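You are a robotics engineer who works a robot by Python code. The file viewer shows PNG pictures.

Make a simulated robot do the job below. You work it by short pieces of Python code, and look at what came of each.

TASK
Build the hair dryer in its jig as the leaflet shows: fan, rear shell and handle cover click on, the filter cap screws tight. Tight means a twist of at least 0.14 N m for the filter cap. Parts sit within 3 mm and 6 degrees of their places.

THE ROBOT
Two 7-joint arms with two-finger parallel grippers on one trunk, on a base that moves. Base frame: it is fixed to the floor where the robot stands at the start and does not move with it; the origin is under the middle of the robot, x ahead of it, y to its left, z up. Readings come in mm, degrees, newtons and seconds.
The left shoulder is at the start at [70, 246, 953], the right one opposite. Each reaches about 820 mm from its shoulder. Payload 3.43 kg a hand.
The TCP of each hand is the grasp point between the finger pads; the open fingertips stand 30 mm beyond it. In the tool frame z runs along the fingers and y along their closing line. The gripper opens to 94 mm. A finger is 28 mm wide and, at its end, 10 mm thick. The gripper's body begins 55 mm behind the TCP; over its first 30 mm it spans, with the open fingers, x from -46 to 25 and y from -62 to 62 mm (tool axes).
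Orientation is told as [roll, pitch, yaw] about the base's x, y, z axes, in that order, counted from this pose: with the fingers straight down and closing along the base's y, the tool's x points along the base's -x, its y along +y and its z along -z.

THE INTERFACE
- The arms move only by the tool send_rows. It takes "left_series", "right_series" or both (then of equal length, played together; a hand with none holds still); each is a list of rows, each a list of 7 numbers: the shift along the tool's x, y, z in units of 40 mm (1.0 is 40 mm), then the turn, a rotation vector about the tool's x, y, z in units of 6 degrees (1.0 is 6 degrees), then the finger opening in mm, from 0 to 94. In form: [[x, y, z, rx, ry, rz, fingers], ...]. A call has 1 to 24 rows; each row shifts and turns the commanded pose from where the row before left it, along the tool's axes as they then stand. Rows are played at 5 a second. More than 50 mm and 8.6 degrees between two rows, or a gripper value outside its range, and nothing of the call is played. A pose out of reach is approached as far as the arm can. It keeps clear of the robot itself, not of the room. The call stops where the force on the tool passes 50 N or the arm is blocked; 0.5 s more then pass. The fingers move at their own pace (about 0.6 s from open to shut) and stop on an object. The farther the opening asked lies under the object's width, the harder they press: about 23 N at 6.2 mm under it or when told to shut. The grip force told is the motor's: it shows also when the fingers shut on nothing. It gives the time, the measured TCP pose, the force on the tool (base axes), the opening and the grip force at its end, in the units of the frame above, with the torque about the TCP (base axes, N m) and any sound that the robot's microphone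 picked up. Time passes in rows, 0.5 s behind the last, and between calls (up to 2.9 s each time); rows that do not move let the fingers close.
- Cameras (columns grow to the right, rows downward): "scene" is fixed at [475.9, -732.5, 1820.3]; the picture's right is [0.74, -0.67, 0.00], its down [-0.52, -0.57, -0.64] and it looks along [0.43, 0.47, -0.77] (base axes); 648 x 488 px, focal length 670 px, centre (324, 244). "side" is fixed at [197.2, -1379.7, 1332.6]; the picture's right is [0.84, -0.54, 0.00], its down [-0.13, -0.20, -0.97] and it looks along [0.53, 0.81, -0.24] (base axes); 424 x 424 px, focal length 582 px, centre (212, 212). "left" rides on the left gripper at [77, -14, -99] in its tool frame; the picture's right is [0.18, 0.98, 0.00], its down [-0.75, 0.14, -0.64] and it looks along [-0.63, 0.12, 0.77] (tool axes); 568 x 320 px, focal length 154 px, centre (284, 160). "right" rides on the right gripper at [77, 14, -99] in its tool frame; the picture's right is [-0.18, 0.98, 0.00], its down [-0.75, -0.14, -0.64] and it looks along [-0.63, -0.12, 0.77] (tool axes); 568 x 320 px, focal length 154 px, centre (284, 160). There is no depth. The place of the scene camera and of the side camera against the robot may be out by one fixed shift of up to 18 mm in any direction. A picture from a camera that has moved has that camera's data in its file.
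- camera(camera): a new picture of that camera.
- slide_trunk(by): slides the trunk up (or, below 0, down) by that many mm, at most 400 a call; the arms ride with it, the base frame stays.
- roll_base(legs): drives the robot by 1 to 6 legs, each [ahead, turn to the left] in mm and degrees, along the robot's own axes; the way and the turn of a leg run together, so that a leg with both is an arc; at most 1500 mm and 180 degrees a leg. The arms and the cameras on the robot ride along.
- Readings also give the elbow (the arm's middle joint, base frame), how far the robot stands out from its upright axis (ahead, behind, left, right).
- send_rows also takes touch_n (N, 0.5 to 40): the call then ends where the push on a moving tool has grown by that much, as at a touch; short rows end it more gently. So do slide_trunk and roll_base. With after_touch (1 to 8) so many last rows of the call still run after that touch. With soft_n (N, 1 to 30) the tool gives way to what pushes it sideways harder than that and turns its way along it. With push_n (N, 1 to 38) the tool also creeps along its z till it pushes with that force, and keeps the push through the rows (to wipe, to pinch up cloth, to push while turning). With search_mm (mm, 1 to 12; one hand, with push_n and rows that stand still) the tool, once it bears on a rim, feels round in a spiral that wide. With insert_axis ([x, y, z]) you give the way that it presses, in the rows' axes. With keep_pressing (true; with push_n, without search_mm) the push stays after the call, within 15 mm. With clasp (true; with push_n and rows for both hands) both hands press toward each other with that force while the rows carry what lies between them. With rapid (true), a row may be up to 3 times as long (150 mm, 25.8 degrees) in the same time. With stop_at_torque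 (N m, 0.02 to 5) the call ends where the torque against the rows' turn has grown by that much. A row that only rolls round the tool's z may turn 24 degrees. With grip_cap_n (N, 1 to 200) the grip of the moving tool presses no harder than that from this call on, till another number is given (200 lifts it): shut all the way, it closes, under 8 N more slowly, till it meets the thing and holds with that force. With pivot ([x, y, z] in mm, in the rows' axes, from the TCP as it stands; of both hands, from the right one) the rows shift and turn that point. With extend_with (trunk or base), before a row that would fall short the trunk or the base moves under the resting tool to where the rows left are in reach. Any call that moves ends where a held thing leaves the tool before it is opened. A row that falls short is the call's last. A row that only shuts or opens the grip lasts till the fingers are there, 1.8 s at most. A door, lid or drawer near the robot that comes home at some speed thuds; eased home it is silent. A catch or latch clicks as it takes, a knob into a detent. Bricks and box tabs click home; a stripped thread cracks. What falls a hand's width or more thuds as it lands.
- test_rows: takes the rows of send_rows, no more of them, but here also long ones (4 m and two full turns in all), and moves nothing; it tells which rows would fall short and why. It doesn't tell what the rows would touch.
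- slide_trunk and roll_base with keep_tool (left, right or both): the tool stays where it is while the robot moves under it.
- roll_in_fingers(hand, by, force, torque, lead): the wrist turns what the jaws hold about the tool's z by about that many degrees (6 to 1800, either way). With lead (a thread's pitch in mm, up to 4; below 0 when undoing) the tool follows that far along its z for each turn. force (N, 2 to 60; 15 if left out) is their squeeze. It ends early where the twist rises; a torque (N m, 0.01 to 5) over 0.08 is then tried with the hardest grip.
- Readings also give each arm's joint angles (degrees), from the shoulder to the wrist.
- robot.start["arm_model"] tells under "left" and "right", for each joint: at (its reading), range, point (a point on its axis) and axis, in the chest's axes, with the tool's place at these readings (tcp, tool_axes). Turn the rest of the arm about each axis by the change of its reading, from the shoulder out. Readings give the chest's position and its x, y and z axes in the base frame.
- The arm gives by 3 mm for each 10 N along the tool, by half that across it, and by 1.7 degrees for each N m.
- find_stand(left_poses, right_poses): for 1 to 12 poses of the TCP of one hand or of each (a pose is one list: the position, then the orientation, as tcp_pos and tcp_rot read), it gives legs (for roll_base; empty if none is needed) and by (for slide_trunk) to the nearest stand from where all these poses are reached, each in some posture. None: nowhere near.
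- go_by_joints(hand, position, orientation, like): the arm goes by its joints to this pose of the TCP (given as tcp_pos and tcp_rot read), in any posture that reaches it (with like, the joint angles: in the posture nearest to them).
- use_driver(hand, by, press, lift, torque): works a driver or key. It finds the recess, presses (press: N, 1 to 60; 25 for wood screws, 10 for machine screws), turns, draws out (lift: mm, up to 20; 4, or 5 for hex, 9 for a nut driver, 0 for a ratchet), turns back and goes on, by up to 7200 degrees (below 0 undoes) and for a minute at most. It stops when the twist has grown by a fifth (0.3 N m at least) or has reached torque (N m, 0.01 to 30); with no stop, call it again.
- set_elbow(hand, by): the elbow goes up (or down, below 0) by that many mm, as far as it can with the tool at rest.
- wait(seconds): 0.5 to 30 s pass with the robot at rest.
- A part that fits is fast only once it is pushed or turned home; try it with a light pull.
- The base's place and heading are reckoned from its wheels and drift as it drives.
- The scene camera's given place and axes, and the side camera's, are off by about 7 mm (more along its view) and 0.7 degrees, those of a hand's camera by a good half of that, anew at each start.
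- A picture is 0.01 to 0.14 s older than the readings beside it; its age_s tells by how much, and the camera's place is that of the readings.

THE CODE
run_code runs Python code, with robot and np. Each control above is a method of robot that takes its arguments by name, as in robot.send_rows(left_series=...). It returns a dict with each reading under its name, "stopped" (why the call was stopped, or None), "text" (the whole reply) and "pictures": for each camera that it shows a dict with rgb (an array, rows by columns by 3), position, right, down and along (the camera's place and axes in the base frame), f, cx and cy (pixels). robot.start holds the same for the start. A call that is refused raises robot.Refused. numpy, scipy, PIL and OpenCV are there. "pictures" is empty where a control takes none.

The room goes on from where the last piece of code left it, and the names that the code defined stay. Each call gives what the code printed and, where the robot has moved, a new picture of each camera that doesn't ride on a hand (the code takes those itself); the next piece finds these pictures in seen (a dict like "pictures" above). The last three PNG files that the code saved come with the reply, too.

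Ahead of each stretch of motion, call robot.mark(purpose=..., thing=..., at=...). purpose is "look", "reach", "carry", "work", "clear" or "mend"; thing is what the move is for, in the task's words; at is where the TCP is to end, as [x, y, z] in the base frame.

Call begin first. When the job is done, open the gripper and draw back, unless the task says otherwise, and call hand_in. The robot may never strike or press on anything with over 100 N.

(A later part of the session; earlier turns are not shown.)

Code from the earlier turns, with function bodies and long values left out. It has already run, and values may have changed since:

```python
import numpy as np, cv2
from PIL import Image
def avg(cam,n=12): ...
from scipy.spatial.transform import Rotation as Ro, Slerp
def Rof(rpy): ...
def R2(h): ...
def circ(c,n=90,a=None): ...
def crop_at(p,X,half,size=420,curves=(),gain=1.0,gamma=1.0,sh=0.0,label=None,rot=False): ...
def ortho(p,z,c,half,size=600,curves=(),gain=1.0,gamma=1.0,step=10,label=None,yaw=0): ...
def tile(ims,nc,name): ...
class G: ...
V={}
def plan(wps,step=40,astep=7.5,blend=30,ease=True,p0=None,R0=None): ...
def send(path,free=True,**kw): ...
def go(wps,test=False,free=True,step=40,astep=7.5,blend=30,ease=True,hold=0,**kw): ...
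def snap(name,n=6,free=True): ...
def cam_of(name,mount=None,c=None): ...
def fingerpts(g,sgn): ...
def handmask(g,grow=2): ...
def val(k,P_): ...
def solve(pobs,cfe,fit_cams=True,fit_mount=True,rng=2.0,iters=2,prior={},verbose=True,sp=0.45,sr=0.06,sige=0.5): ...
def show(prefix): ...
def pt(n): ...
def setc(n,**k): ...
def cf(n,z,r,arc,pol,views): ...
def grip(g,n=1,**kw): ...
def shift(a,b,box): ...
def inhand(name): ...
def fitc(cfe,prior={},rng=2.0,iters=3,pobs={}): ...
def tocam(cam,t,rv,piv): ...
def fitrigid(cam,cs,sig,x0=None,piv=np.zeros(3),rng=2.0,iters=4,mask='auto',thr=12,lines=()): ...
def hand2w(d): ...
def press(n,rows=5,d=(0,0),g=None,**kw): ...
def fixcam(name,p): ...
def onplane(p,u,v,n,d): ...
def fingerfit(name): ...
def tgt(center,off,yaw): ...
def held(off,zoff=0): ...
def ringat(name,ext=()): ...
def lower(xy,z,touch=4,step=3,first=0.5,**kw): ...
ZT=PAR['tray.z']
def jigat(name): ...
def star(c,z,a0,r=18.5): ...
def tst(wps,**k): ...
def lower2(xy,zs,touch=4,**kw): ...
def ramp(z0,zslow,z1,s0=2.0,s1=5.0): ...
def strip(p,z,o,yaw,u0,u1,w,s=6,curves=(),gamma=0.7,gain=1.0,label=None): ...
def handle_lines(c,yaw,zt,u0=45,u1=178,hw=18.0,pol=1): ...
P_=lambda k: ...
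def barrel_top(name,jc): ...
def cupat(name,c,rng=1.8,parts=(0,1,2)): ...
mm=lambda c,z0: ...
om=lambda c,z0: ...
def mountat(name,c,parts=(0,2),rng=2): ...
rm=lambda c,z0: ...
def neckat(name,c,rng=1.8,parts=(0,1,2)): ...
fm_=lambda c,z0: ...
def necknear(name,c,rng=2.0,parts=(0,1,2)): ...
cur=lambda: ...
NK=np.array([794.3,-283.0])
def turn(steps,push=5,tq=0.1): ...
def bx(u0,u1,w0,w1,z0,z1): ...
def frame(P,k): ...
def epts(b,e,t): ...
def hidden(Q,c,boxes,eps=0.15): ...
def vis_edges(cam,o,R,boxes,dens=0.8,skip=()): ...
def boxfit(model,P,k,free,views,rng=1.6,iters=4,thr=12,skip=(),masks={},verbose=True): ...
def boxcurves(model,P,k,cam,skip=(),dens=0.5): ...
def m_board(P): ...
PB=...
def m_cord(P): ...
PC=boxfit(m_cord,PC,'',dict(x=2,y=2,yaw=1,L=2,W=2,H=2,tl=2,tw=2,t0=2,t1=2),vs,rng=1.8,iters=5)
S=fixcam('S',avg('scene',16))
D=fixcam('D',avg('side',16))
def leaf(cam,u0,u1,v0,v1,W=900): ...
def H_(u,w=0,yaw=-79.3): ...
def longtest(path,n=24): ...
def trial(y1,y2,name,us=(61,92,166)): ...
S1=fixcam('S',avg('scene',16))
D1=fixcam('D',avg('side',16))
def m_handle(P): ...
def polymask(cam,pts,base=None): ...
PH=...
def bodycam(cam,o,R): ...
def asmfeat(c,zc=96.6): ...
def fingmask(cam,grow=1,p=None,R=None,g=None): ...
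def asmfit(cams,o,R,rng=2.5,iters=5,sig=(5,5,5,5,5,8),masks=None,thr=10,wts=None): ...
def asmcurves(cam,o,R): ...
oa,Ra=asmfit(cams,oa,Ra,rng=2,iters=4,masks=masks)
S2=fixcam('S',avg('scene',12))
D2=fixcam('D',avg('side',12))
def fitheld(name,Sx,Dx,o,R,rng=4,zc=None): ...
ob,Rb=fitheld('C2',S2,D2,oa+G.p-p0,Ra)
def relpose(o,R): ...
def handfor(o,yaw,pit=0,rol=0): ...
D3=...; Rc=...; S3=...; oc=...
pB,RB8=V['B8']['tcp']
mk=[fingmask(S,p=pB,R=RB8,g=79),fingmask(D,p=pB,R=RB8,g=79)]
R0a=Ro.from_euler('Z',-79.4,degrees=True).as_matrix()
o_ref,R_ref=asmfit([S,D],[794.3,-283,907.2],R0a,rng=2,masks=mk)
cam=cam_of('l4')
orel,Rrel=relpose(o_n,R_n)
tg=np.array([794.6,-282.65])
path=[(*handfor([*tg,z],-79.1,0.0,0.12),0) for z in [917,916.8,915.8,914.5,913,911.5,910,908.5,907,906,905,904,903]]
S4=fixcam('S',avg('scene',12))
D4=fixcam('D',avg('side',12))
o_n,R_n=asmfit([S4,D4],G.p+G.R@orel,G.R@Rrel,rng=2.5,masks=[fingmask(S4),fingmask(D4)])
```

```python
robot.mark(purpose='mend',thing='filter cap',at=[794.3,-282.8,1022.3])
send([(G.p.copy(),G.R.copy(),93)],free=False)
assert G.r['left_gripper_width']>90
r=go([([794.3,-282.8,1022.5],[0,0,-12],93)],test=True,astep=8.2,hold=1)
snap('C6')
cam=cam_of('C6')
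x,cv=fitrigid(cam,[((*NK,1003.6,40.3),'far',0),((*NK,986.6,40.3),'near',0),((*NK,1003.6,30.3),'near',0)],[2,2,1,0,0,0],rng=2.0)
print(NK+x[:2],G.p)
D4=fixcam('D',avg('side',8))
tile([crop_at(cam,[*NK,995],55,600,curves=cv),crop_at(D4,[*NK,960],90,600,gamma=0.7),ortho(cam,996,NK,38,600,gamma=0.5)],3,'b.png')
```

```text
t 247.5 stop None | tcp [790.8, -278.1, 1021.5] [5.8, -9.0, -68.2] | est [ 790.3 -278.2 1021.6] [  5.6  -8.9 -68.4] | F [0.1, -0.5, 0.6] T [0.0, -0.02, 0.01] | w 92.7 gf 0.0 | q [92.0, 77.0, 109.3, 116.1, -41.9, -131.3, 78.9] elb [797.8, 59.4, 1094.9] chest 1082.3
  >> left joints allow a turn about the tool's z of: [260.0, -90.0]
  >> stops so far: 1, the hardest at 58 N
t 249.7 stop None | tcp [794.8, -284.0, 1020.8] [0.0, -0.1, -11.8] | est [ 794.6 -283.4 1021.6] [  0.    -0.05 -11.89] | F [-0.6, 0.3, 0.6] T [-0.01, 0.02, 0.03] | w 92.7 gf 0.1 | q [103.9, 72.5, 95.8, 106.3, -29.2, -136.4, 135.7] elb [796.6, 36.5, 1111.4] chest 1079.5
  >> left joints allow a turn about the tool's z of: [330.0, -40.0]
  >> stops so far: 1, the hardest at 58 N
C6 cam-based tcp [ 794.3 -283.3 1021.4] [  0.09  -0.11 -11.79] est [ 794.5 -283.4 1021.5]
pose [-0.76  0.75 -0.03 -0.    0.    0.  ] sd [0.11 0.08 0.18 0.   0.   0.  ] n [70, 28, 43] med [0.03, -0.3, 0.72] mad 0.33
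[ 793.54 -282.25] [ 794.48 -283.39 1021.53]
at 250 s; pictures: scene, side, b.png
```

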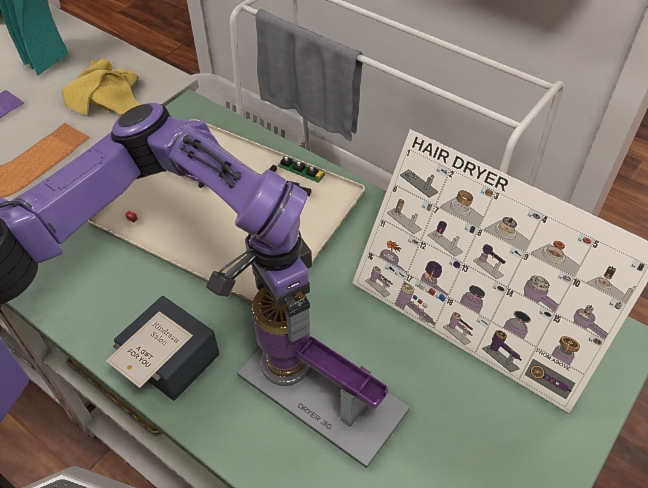

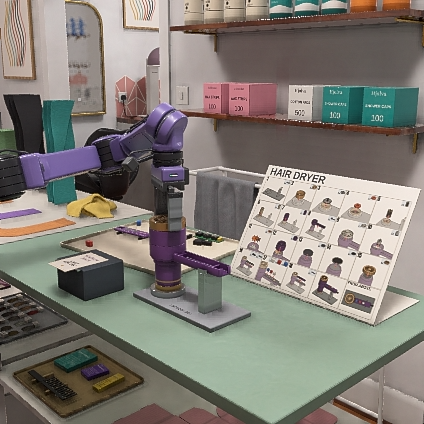

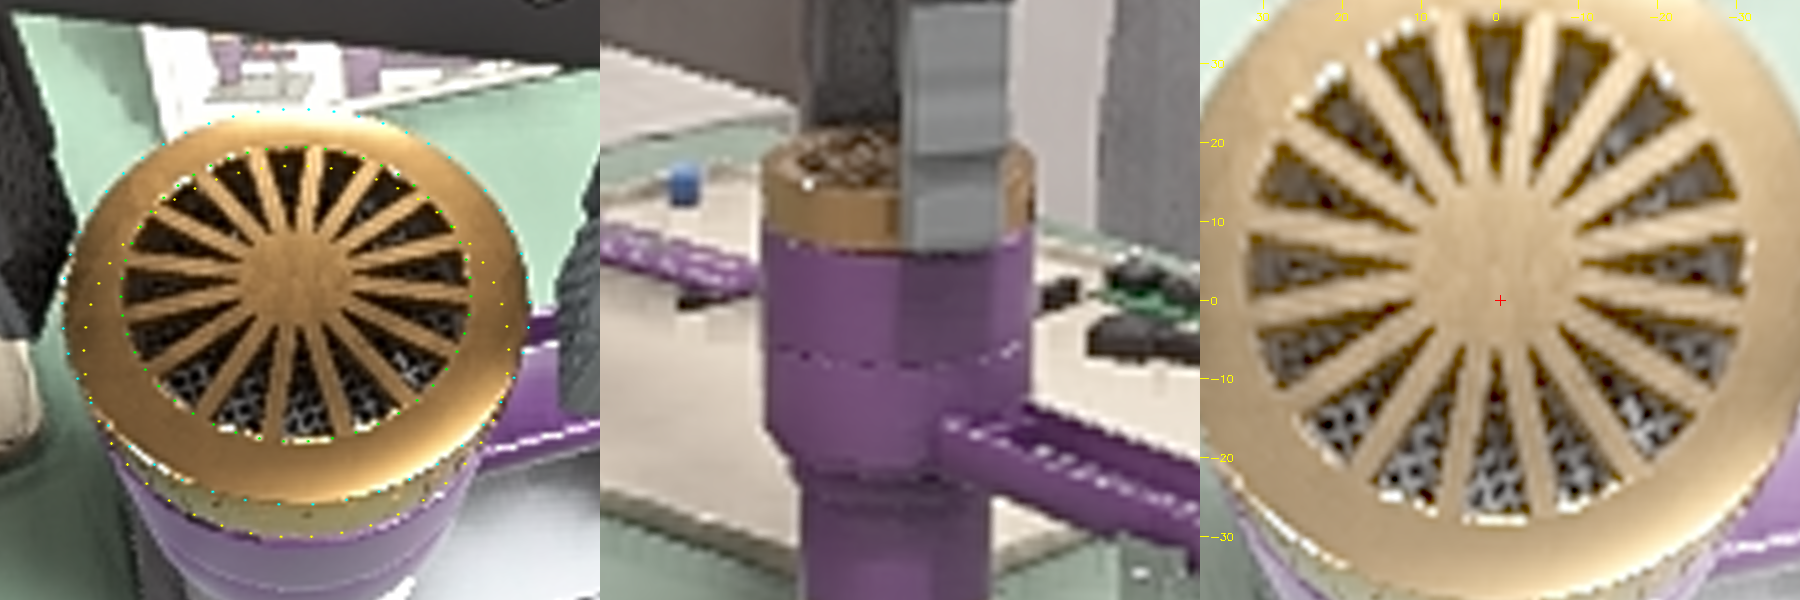

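```python
robot.mark(purpose='work',thing='filter cap',at=[793.6,-282.3,1022.0])
send([(np.r_[NK+x[:2],1022.2],G.R.copy(),0)],free=False)
if G.r['left_finger_force']<15: grip(0,free=False)
r=turn([3]+[6]*7+[4,4]+[3]*14,push=3,tq=0.1)
print([l for l in r['text'].split('\n') if 'sound' in l or 'heard' in l])
if r['stopped'] and 'torque' in r['stopped']:
    for k in range(8):
        r=turn([1,1],push=0,tq=0.48)
        if r['left_torque'][2]>0.215 or r['stopped']: break
snap('C7',free=False)
D4=fixcam('D',avg('side',8));S4=fixcam('S',avg('scene',8))
o_n,R_n=asmfit([S4,D4],o_ref,R_ref,rng=2.5,masks=[fingmask(S4),fingmask(D4)])
tile([crop_at(cam_of('C7'),[*NK,995],55,600),crop_at(D4,[*NK,960],90,600,gamma=0.7),crop_at(S4,[*H_(70),940],120,600,gamma=0.7)],3,'b.png')
```

```text
t 250.5 stop None | tcp [793.5, -282.9, 1022.3] [-0.1, -0.1, -11.8] | est [ 793.5 -282.3 1022.2] [  0.03  -0.07 -11.86] | F [-0.3, 0.2, 0.0] T [0.0, 0.01, -0.02] | w 80.3 gf 23.1 | q [104.1, 72.9, 95.7, 106.7, -28.9, -136.5, 135.7] elb [800.1, 37.2, 1109.1] chest 1079.5
  >> left joints allow a turn about the tool's z of: [330.0, -40.0]
  >> stops so far: 1, the hardest at 58 N
t 253.6 stop stopped in row 12 (left hand): the torque grew by the amount asked; the commanded pose is now the measured one | tcp [794.8, -282.5, 1021.3] [0.0, -0.2, -68.5] | est [ 794.8 -282.5 1021.3] [  0.   -0.2 -68.5] | F [-1.1, -0.4, 0.8] T [-0.02, -0.05, -0.13] | w 80.3 gf 22.6 | q [100.2, 72.9, 100.1, 107.0, -28.9, -137.9, 80.3] elb [802.1, 35.6, 1106.4] chest 1079.4
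  >> left joints allow a turn about the tool's z of: [270.0, -100.0]
  >> stops so far: 1, the hardest at 58 N
  >> stopped in row 12 (left hand): the torque grew by the amount asked; the commanded pose is now the measured one
[]
t 254.3 stop None | tcp [795.0, -282.5, 1021.3] [0.1, -0.3, -70.3] | est [ 795.  -282.5 1021.3] [  0.1  -0.3 -70.3] | F [1.2, -0.6, 0.6] T [-0.01, 0.06, 0.15] | w 80.3 gf 23.1 | q [100.1, 72.9, 100.2, 106.9, -28.8, -137.9, 78.7] elb [799.4, 35.0, 1102.7] chest 1079.5
  >> left joints allow a turn about the tool's z of: [270.0, -100.0]
  >> stops so far: 1, the hardest at 58 N
t 255.0 stop None | tcp [795.3, -282.4, 1021.3] [0.1, -0.2, -71.7] | est [ 795.3 -282.4 1021.3] [  0.1  -0.2 -71.7] | F [0.5, 0.0, 0.2] T [-0.02, -0.01, 0.12] | w 80.3 gf 23.0 | q [99.9, 72.9, 100.3, 106.9, -28.8, -137.9, 77.1] elb [799.5, 36.8, 1101.7] chest 1079.5
  >> left joints allow a turn about the tool's z of: [270.0, -100.0]
  >> stops so far: 1, the hardest at 58 N
t 255.6 stop None | tcp [795.2, -282.2, 1021.2] [0.1, -0.3, -73.8] | est [ 795.2 -282.2 1021.2] [  0.1  -0.3 -73.8] | F [0.8, -1.2, 1.4] T [-0.04, -0.03, 0.18] | w 80.3 gf 23.1 | q [99.8, 73.0, 100.6, 107.1, -28.9, -138.0, 75.0] elb [798.9, 36.8, 1102.5] chest 1079.5
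  >> left joints allow a turn about the tool's z of: [270.0, -100.0]
  >> stops so far: 1, the hardest at 58 N
t 256.3 stop None | tcp [794.9, -282.3, 1022.3] [0.1, -0.2, -75.9] | est [ 794.9 -282.3 1022.3] [  0.1  -0.2 -75.9] | F [0.0, -0.8, 0.8] T [-0.02, 0.04, 0.13] | w 80.3 gf 22.6 | q [99.6, 73.0, 100.7, 106.9, -28.8, -138.0, 73.0] elb [799.9, 35.9, 1104.0] chest 1079.5
  >> left joints allow a turn about the tool's z of: [260.0, -110.0]
  >> stops so far: 1, the hardest at 58 N
t 257.0 stop None | tcp [794.5, -282.4, 1022.3] [0.2, -0.3, -77.8] | est [ 794.5 -282.4 1022.3] [  0.2  -0.3 -77.8] | F [0.6, 1.2, 1.9] T [0.03, -0.07, 0.19] | w 80.3 gf 22.3 | q [99.5, 72.9, 100.8, 107.0, -28.9, -138.1, 71.2] elb [799.4, 34.4, 1104.9] chest 1079.5
  >> left joints allow a turn about the tool's z of: [260.0, -110.0]
  >> stops so far: 1, the hardest at 58 N
t 257.7 stop None | tcp [794.8, -282.5, 1022.3] [0.1, -0.2, -79.9] | est [ 794.8 -282.5 1022.3] [  0.1  -0.2 -79.9] | F [0.8, 0.7, 0.9] T [0.01, -0.02, 0.23] | w 80.3 gf 23.1 | q [99.3, 72.9, 101.0, 106.9, -28.8, -138.2, 69.3] elb [799.1, 38.4, 1101.0] chest 1079.5
  >> left joints allow a turn about the tool's z of: [260.0, -110.0]
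  >> stops so far: 1, the hardest at 58 N
C7 cam-based tcp [ 793.9 -281.1 1021.3] [  0.2   -0.12 -79.71] est [ 794.8 -282.5 1022.3]
o [ 793.66 -281.93  906.08] ypr [-79.62  -0.4    0.04] sd [0.17 0.22 0.26 0.16 0.22 0.12] n 283 mad 0.28
at 258 s; pictures: scene, side, b.png
```

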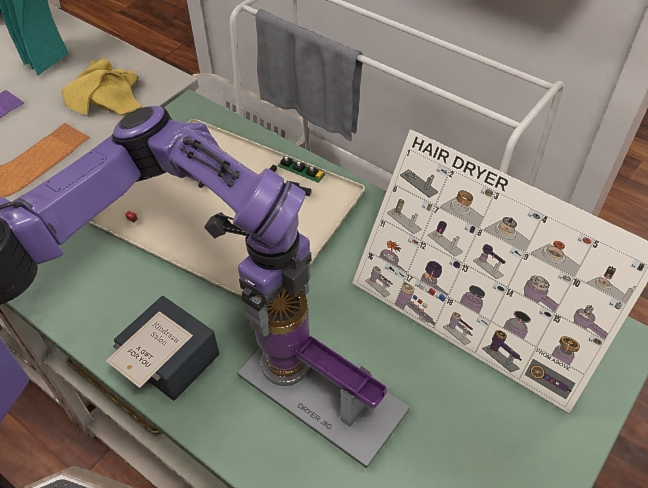

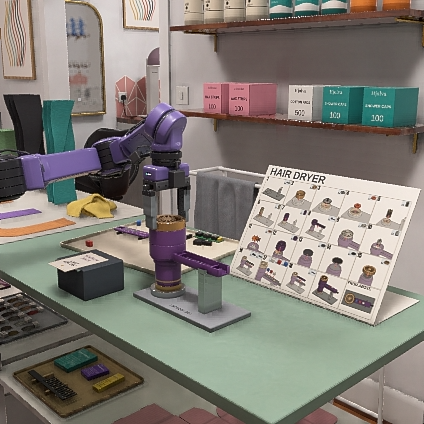

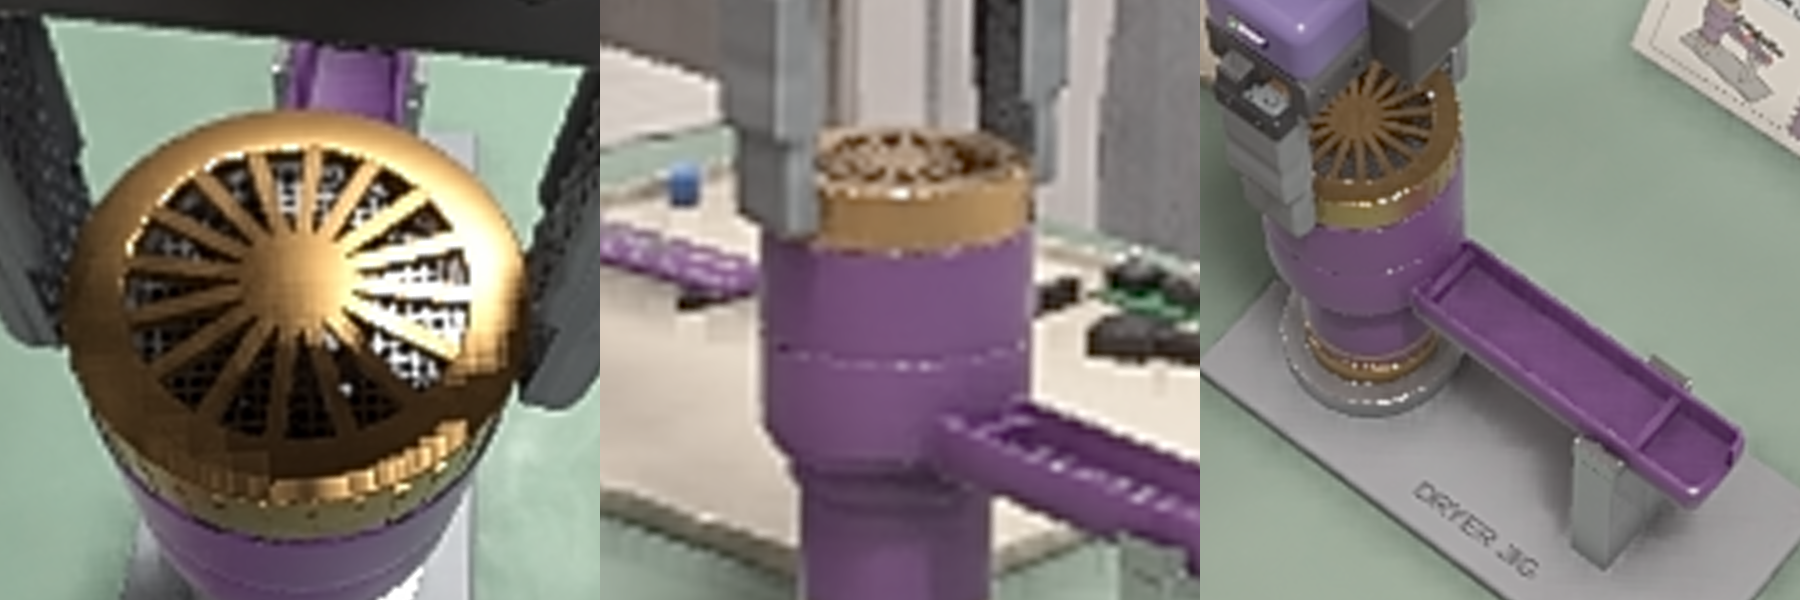

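```python
r=turn([2,2,0,0,0],push=0,tq=0.3)
P1=dict(PB);P1.update(x=1110,y=57,rol=0,pit=0)
mk={}
for n,(o,R) in dict(C1=(oa,Ra),C2=(ob,Rb)).items():
    cam=cam_of(n);pts=np.vstack([circ((0,0,z,43),24) for z in(0,97)])@R.T+o;mk[n]=polymask(cam,pts)
P1=boxfit(m_board,P1,'',dict(x=4,y=4,z=0.5,yaw=2),['C1','C2'],rng=2.5,iters=6,masks=mk)
P1=boxfit(m_board,P1,'',dict(x=2,y=2,z=0.7,yaw=2,rol=2,W=1,u0=1),['C1','C2'],rng=1.3,iters=3,masks=mk)
tile([crop_at(cam_of(n),[1105,65,833],55,600,gamma=0.7,curves=boxcurves(m_board,P1,'',cam_of(n))) for n in('C1','C2')]+[crop_at(S4,[1090,40,833],70,600,gamma=0.7,curves=boxcurves(m_board,P1,'',S4)+boxcurves(m_cord,PC,'',S4))],3,'a.png')
```

```text
t 258.8 stop None | tcp [794.7, -282.6, 1022.3] [0.3, -0.1, -83.9] | est [ 794.7 -282.6 1022.3] [  0.3  -0.1 -83.9] | F [0.9, 1.2, 1.1] T [0.01, -0.05, 0.2] | w 80.3 gf 23.3 | q [99.0, 72.8, 101.4, 106.9, -28.8, -138.4, 65.3] elb [799.1, 38.4, 1101.0] chest 1079.5
  >> left joints allow a turn about the tool's z of: [260.0, -110.0]
  >> stops so far: 1, the hardest at 58 N
{'x': (1110.25, 0.08), 'y': (56.47, 0.07), 'z': (823.04, 0.38), 'yaw': (-71.48, 0.12)} n 352 mad 0.18
{'x': (1110.15, 0.1), 'y': (56.5, 0.07), 'z': (823.5, 0.51), 'yaw': (-71.41, 0.12), 'rol': (0.09, 0.4), 'W': (28.2, 0.12), 'u0': (-45.35, 0.13)} n 394 mad 0.18
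at 259 s; pictures: scene, side, a.png
```

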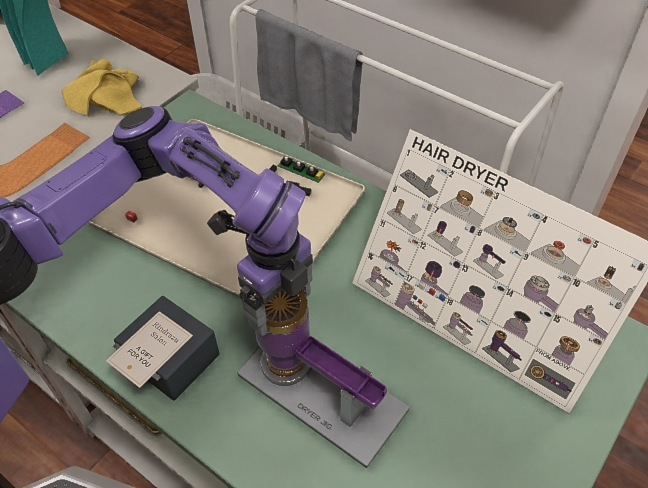

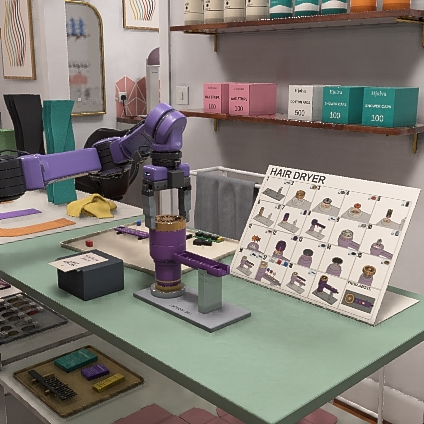

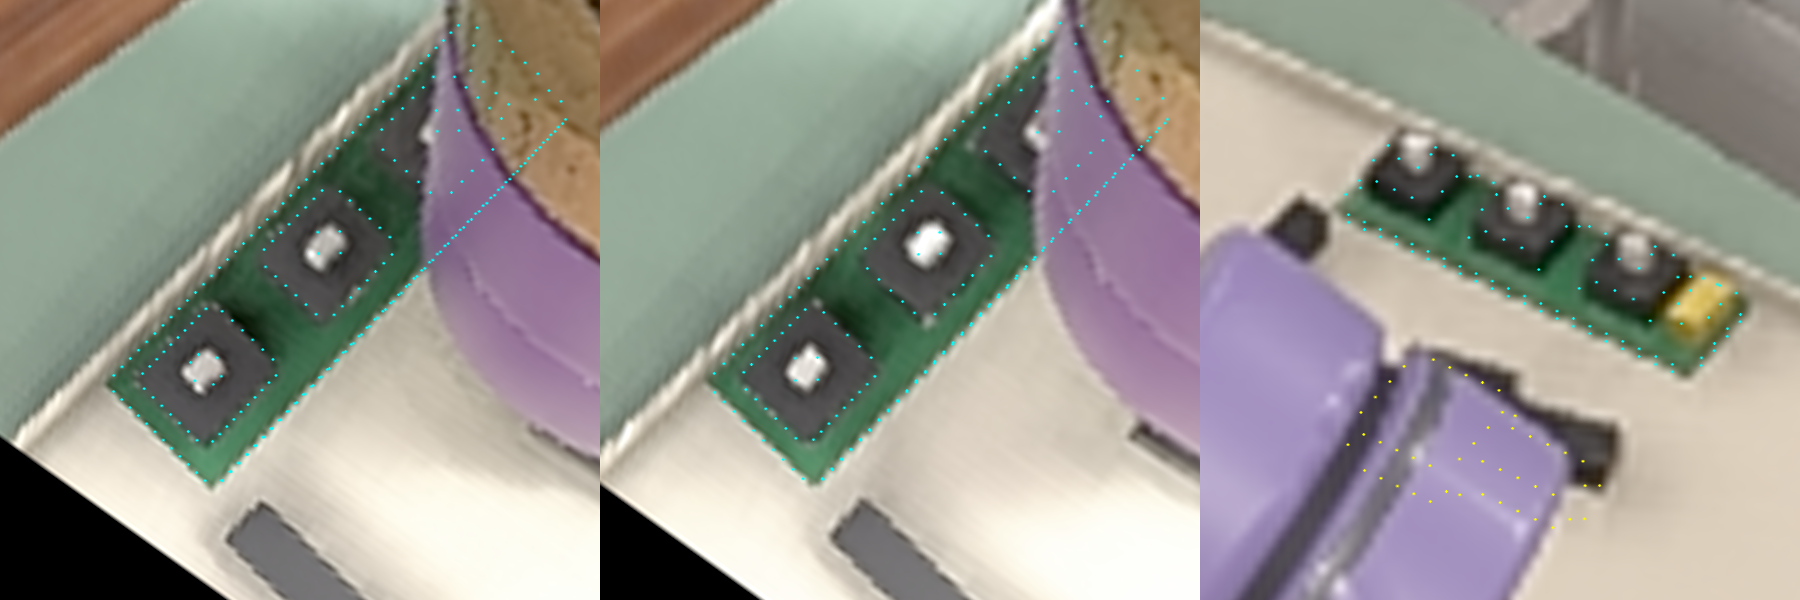

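```python
PB.update({k:P1[k] for k in('x','y','yaw','W','u0')});PB['z']=ZT
BDp=np.array([PB['x'],PB['y']]);yb=PB['yaw']
gp=BDp+R2(yb)@[PB['p']-1,0]
robot.mark(purpose='clear',thing='filter cap',at=[794.5,-282,1060])
send([(G.p.copy(),G.R.copy(),93)],free=False)
assert G.r['left_gripper_width']>90
robot.mark(purpose='reach',thing='switch board',at=[*map(float,gp),863])
wps=[([794.6,-282.3,1066],[0,0,-83],93),([900,-150,1040],[0,0,-78],93),([1040,-20,965],[0,0,-73],24),([*gp,920],[0,0,yb],24),([*gp,884],[0,0,yb],24)]
path=plan(wps,blend=20)
print([(p.round(0).tolist(),g) for p,R,g in path])
print(tst(wps+[([*gp,863],None,None)],blend=20))
```

```text
t 259.8 stop None | tcp [793.6, -282.2, 1021.4] [0.3, -0.2, -84.5] | est [ 794.7 -282.6 1022.3] [  0.3  -0.1 -83.9] | F [-0.6, -0.1, 0.4] T [0.02, -0.03, 0.01] | w 93.4 gf 0.0 | q [98.9, 72.8, 101.4, 106.9, -28.8, -138.4, 64.7] elb [799.1, 38.4, 1101.0] chest 1079.5
  >> left joints allow a turn about the tool's z of: [260.0, -110.0]
  >> stops so far: 1, the hardest at 58 N
[([795.0, -283.0, 1037.0], 93), ([799.0, -277.0, 1061.0], 93), ([821.0, -249.0, 1059.0], 93), ([845.0, -218.0, 1053.0], 93), ([870.0, -188.0, 1047.0], 93), ([894.0, -157.0, 1041.0], 93), ([921.0, -131.0, 1029.0], 24), ([948.0, -106.0, 1014.0], 24), ([975.0, -80.0, 1000.0], 24), ([1002.0, -55.0, 985.0], 24), ([1029.0, -30.0, 971.0], 24), ([1058.0, -9.0, 955.0], 24), ([1089.0, 9.0, 937.0], 24), ([1116.0, 26.0, 918.0], 24), ([1120.0, 28.0, 894.0], 24), ([1120.0, 28.0, 884.0], 24)]
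every row is in reach
at 260 s; pictures: scene, side
```

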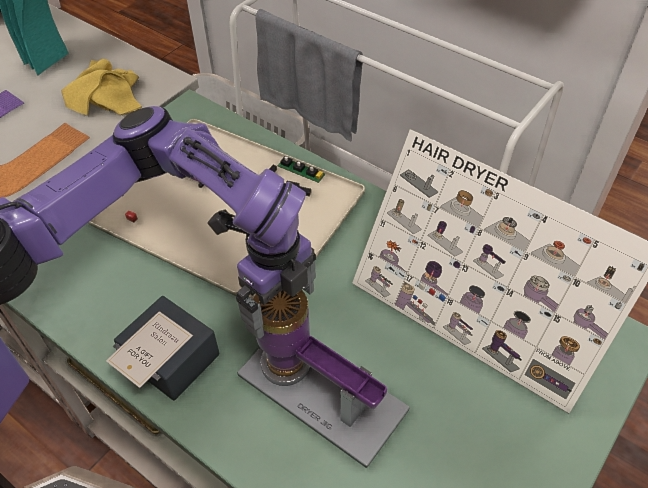

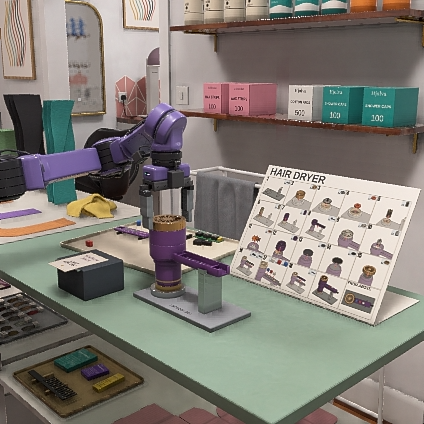

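```python
wps[0]=([794.3,-282.3,1075],[0,0,-83.5],93)
r=go(wps,test=True,hold=2,blend=20)
if r:
    snap('E1')
    P1=boxfit(m_board,PB,'',dict(x=2,y=2,z=0.5,yaw=1),['E1'],rng=1.5)
    cam=cam_of('E1')
    tile([crop_at(cam,[*BDp,833],60,800,gamma=0.7,curves=boxcurves(m_board,P1,'',cam)),crop_at(cam,[*BDp,833],60,800,gamma=0.7)],2,'a.png')
    tile([strip(cam_of(n),831,BDp,yb,-70,70,40,s=6,label=n,gamma=1.3) for n in('E1','C2','k1','y1')],2,'b.png')
```

```text
t 263.9 stop None | tcp [1121.2, 27.3, 882.6] [-0.1, -0.2, -71.8] | est [1120.7   27.5  883.1] [ -0.05  -0.11 -71.62] | F [-0.4, -0.1, 0.0] T [-0.01, 0.0, 0.01] | w 24.6 gf 0.0 | q [99.5, 83.0, 75.8, 37.3, -51.4, -106.8, -23.0] elb [793.7, 84.7, 1080.5] chest 1077.2
  >> left joints allow a turn about the tool's z of: [150.0, -190.0]
  >> stops so far: 1, the hardest at 58 N
E1 cam-based tcp [1121.9   28.1  882.6] [ -0.13  -0.15 -71.67] est [1121.2   27.8  882.9]
{'x': (1110.09, 0.05), 'y': (57.74, 0.05), 'z': (824.86, 0.2), 'yaw': (-71.43, 0.08)} n 303 mad 0.19
at 264 s; pictures: scene, side, a.png, b.png
```

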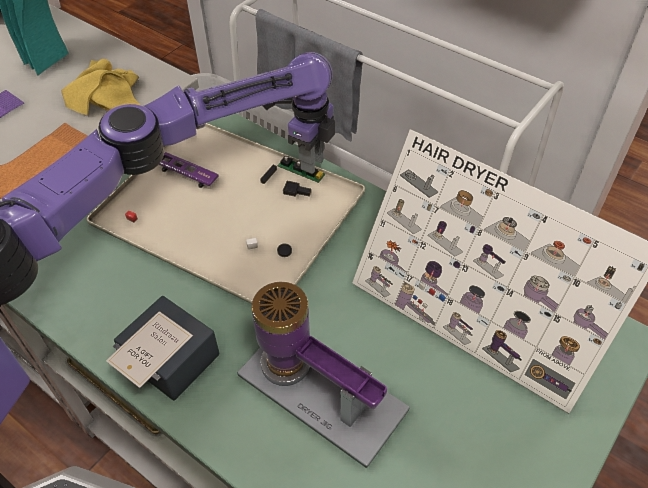

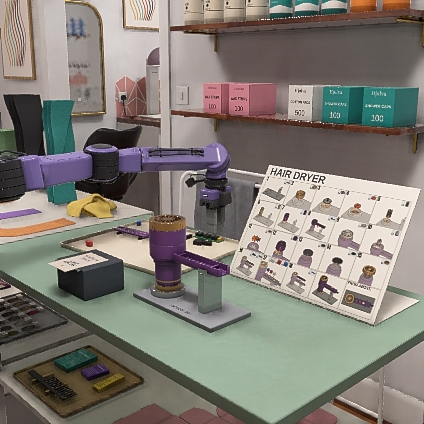

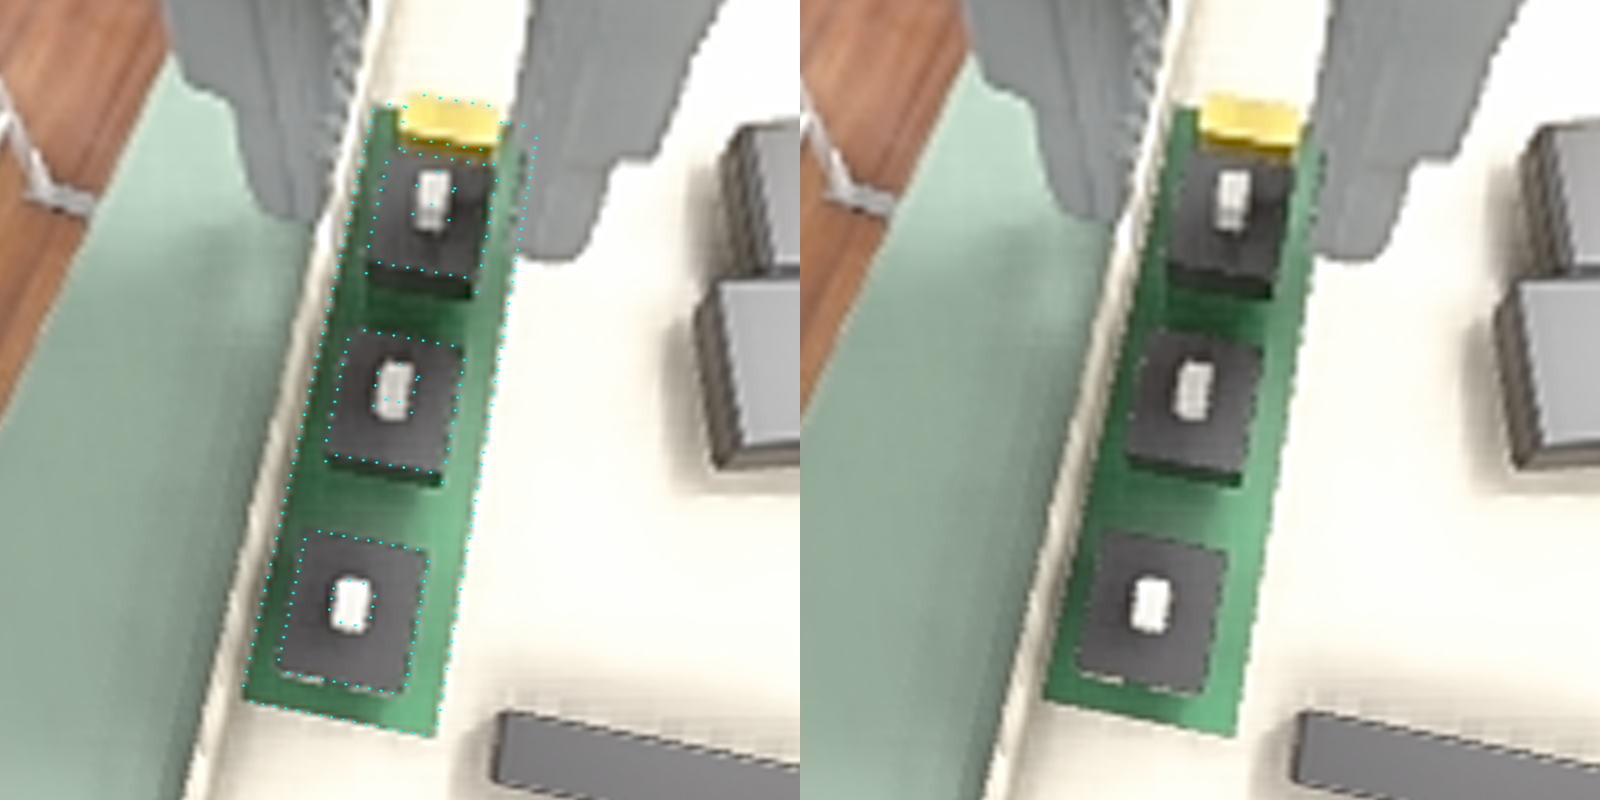

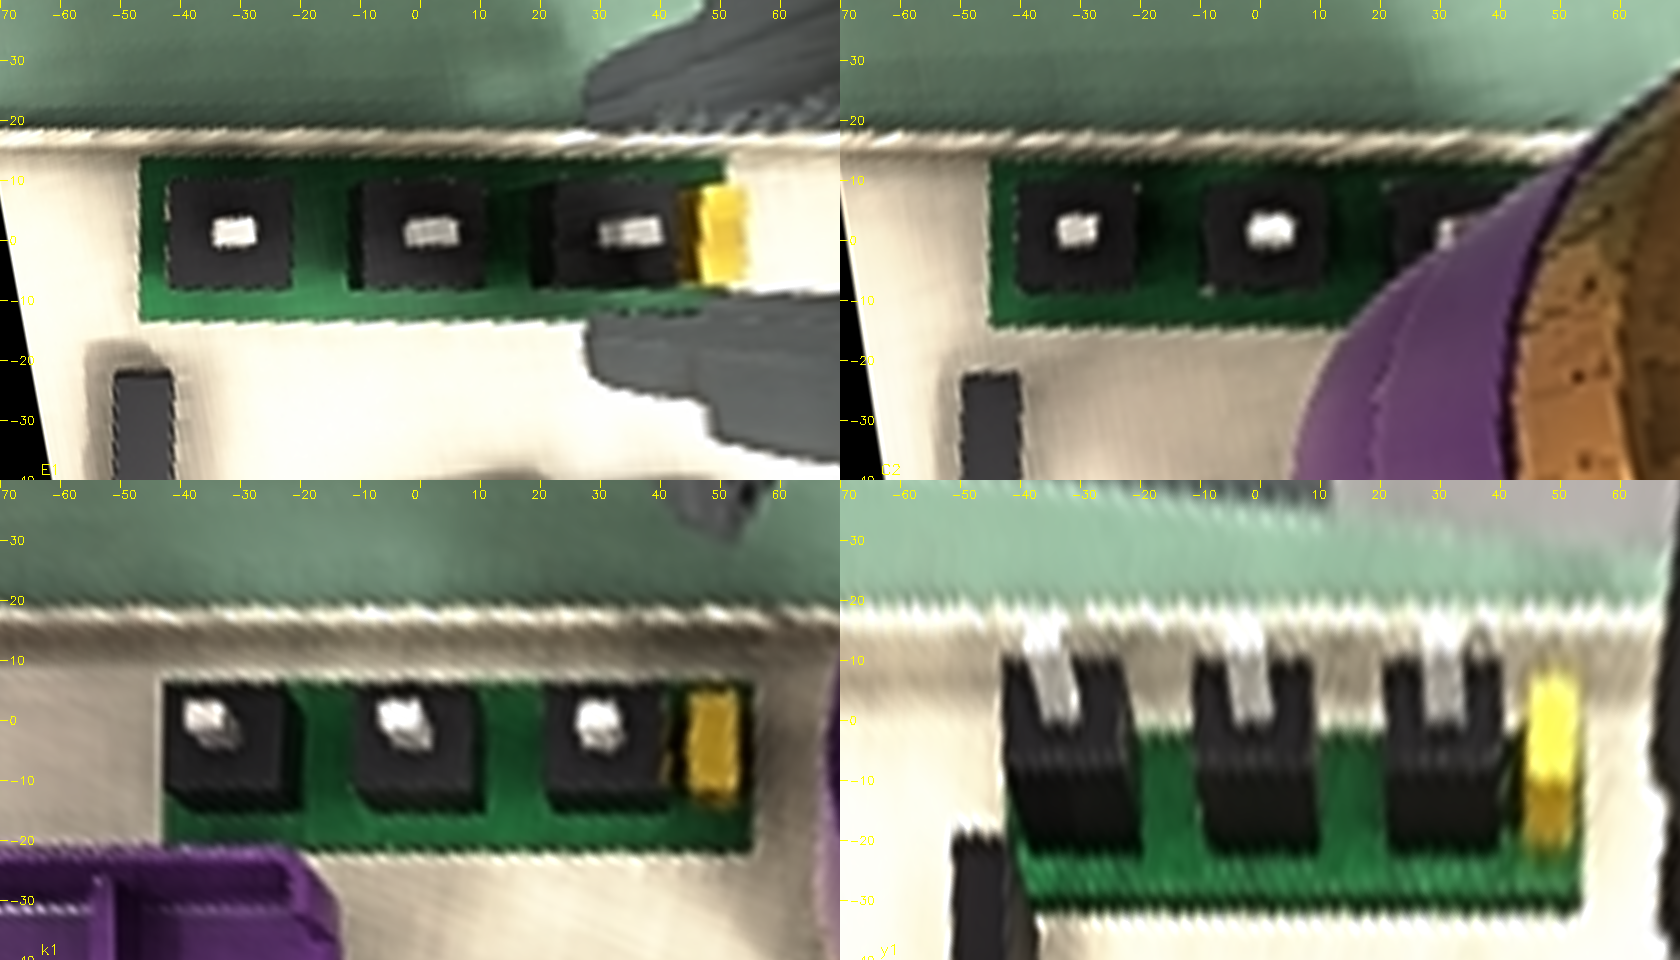

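```python
def m_board(P):
    B=[bx(P['u0'],P['u1'],-P['W']/2,P['W']/2,0,P['t'])]
    for i in(-1,0,1):
        u=i*P['p'];B.append(bx(u-P['bl']/2,u+P['bl']/2,-P['bw']/2,P['bw']/2,P['t'],P['bh']))
    for i in(-1,0,1):
        u=i*P['p'];B.append(bx(u-P['sl']/2,u+P['sl']/2,-P['sw']/2,P['sw']/2,P['bh'],P['sh']))
    B.append(bx(P['y0'],P['y1'],-P['yw']/2,P['yw']/2,P['t'],P['yh']));return B
PB.update(sl=6.4,sw=4.8);P1.update(sl=6.4,sw=4.8)
gp=np.array([P1['x'],P1['y']])+R2(P1['yaw'])@[PB['p']-1.5,0]
Rg=Rof([0,0,P1['yaw']])
r=send([(np.r_[gp,z],Rg,24) for z in (880,875,870.5,867.5,865.5,864.3,863.5)],touch_n=3,free=False)
grip(0,free=False)
snap('E2',free=False)
h=inhand('E2');cam=cam_of(h)
Ph=dict(PB);Ph.update(x=-(PB['p']-1.5),y=0,z=-39.7,yaw=0,pit=0,rol=0)
Ph=boxfit(m_board,Ph,'',dict(x=2,y=0.5,z=1.5,yaw=1),[h],rng=2)
tile([crop_at(cam,[-25,0,-33],60,800,gamma=0.7,curves=boxcurves(m_board,Ph,'',cam)),crop_at(cam,[-25,0,-33],60,800,gamma=0.7)],2,'a.png')
```

```text
t 265.5 stop None | tcp [1118.1, 29.0, 863.3] [-0.1, -0.2, -71.8] | est [1119.5   29.7  863.5] [  0.     0.   -71.43] | F [0.4, -0.6, 0.5] T [0.0, -0.03, -0.03] | w 24.0 gf 0.1 | q [97.3, 83.6, 74.1, 38.4, -50.4, -103.0, -24.5] elb [790.2, 89.4, 1078.7] chest 1077.2
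  >> left joints allow a turn about the tool's z of: [140.0, -190.0]
  >> stops so far: 1, the hardest at 58 N
t 266.1 stop None | tcp [1118.2, 29.0, 863.4] [0.0, -0.2, -71.8] | est [1119.5   29.7  863.5] [  0.     0.   -71.43] | F [-0.2, 0.9, 3.6] T [0.06, -0.05, -0.03] | w 17.2 gf 22.8 | q [97.4, 83.7, 74.1, 38.6, -50.6, -102.9, -24.4] elb [790.2, 89.4, 1078.7] chest 1077.9
  >> left joints allow a turn about the tool's z of: [140.0, -190.0]
  >> stops so far: 1, the hardest at 58 N
E2 cam-based tcp [1118.6   28.3  863.8] [ -0.04  -0.08 -71.66] est [1119.5   29.7  863.5]
{'x': (-30.33, 0.04), 'y': (-0.53, 0.05), 'z': (-39.51, 0.18), 'yaw': (0.13, 0.1)} n 293 mad 0.17
at 266 s; pictures: scene, side, a.png
```

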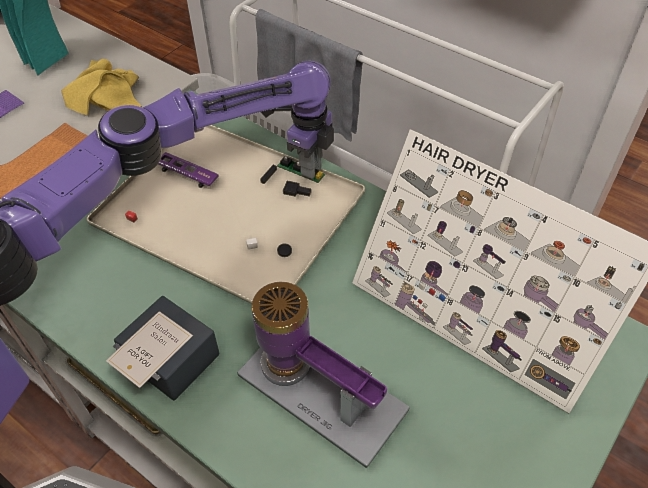

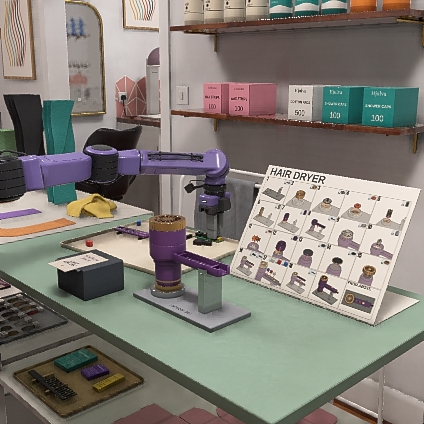

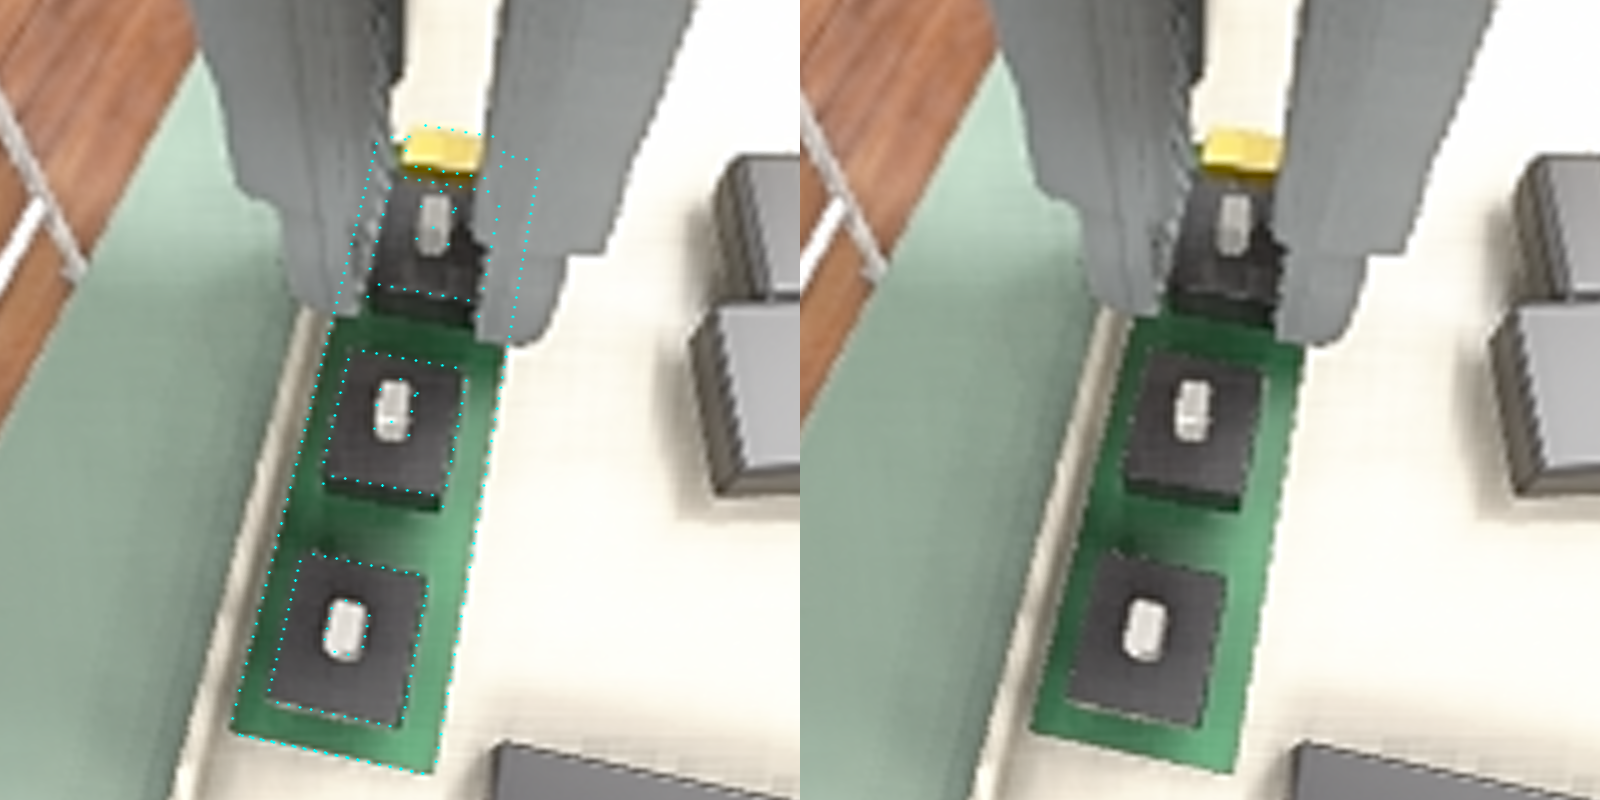

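```python
PH.update(x=794.1,y=-282.4,z=906.6,yaw=-79.6)
def H_(u,w=0): return np.array([PH['x'],PH['y']])+R2(PH['yaw'])@[u,w]
uT=94.4-Ph['x'];yh=PH['yaw']-Ph['yaw']
robot.mark(purpose='carry',thing='switch board',at=[*map(float,H_(uT)),966])
wps=[([*(G.p[:2]+[-1,0]),905],None,0),([1060,-30,965],[0,0,-73],0),([925,-215,1010],[0,0,-77],0),([*H_(uT+14,55),1005],[0,0,yh],0),([*H_(uT+3,-Ph['y']),1000],[0,0,yh],0),([*H_(uT,-Ph['y']),984],[0,0,yh],0)]
print(tst(wps+[([*H_(uT),966],None,0)],blend=25))
r=go(wps,test=True,hold=2,blend=25,step=36)
if r:
    snap('F1')
    h=inhand('F1');camh=cam_of(h)
    Ph1=boxfit(m_board,Ph,'',dict(x=1,y=0.5,z=1,yaw=1,pit=2),[h],rng=1.5)
    cam=cam_of('F1')
    Image.fromarray(np.vstack([strip(cam,934.6,H_(0),PH['yaw'],25,150,30,s=12,gamma=0.8,curves=boxcurves(m_handle,PH,'',cam,skip=(7,))),strip(cam,934.6,H_(0),PH['yaw'],25,150,30,s=12,gamma=0.8)])).save('a.png')
```

```text
every row is in reach
t 270.7 stop None | tcp [814.8, -405.4, 984.3] [0.0, -0.1, -79.8] | est [ 815.7 -405.2  984.2] [ -0.    -0.04 -79.76] | F [1.1, -0.5, -0.2] T [-0.04, -0.01, 0.0] | w 17.2 gf 23.0 | q [101.9, 50.7, 88.1, 80.3, -41.8, -121.9, 52.8] elb [790.0, -71.8, 1123.0] chest 1081.2
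  >> left joints allow a turn about the tool's z of: [250.0, -190.0]
  >> stops so far: 1, the hardest at 58 N
F1 cam-based tcp [ 814.2 -405.6  983.9] [  0.01  -0.07 -79.78] est [ 815.1 -405.4  984.1]
{'x': (-30.29, 0.05), 'y': (0.01, 0.06), 'z': (-38.95, 0.18), 'yaw': (0.62, 0.13), 'pit': (0.5, 0.23)} n 257 mad 0.34
at 271 s; pictures: scene, side, a.png
```

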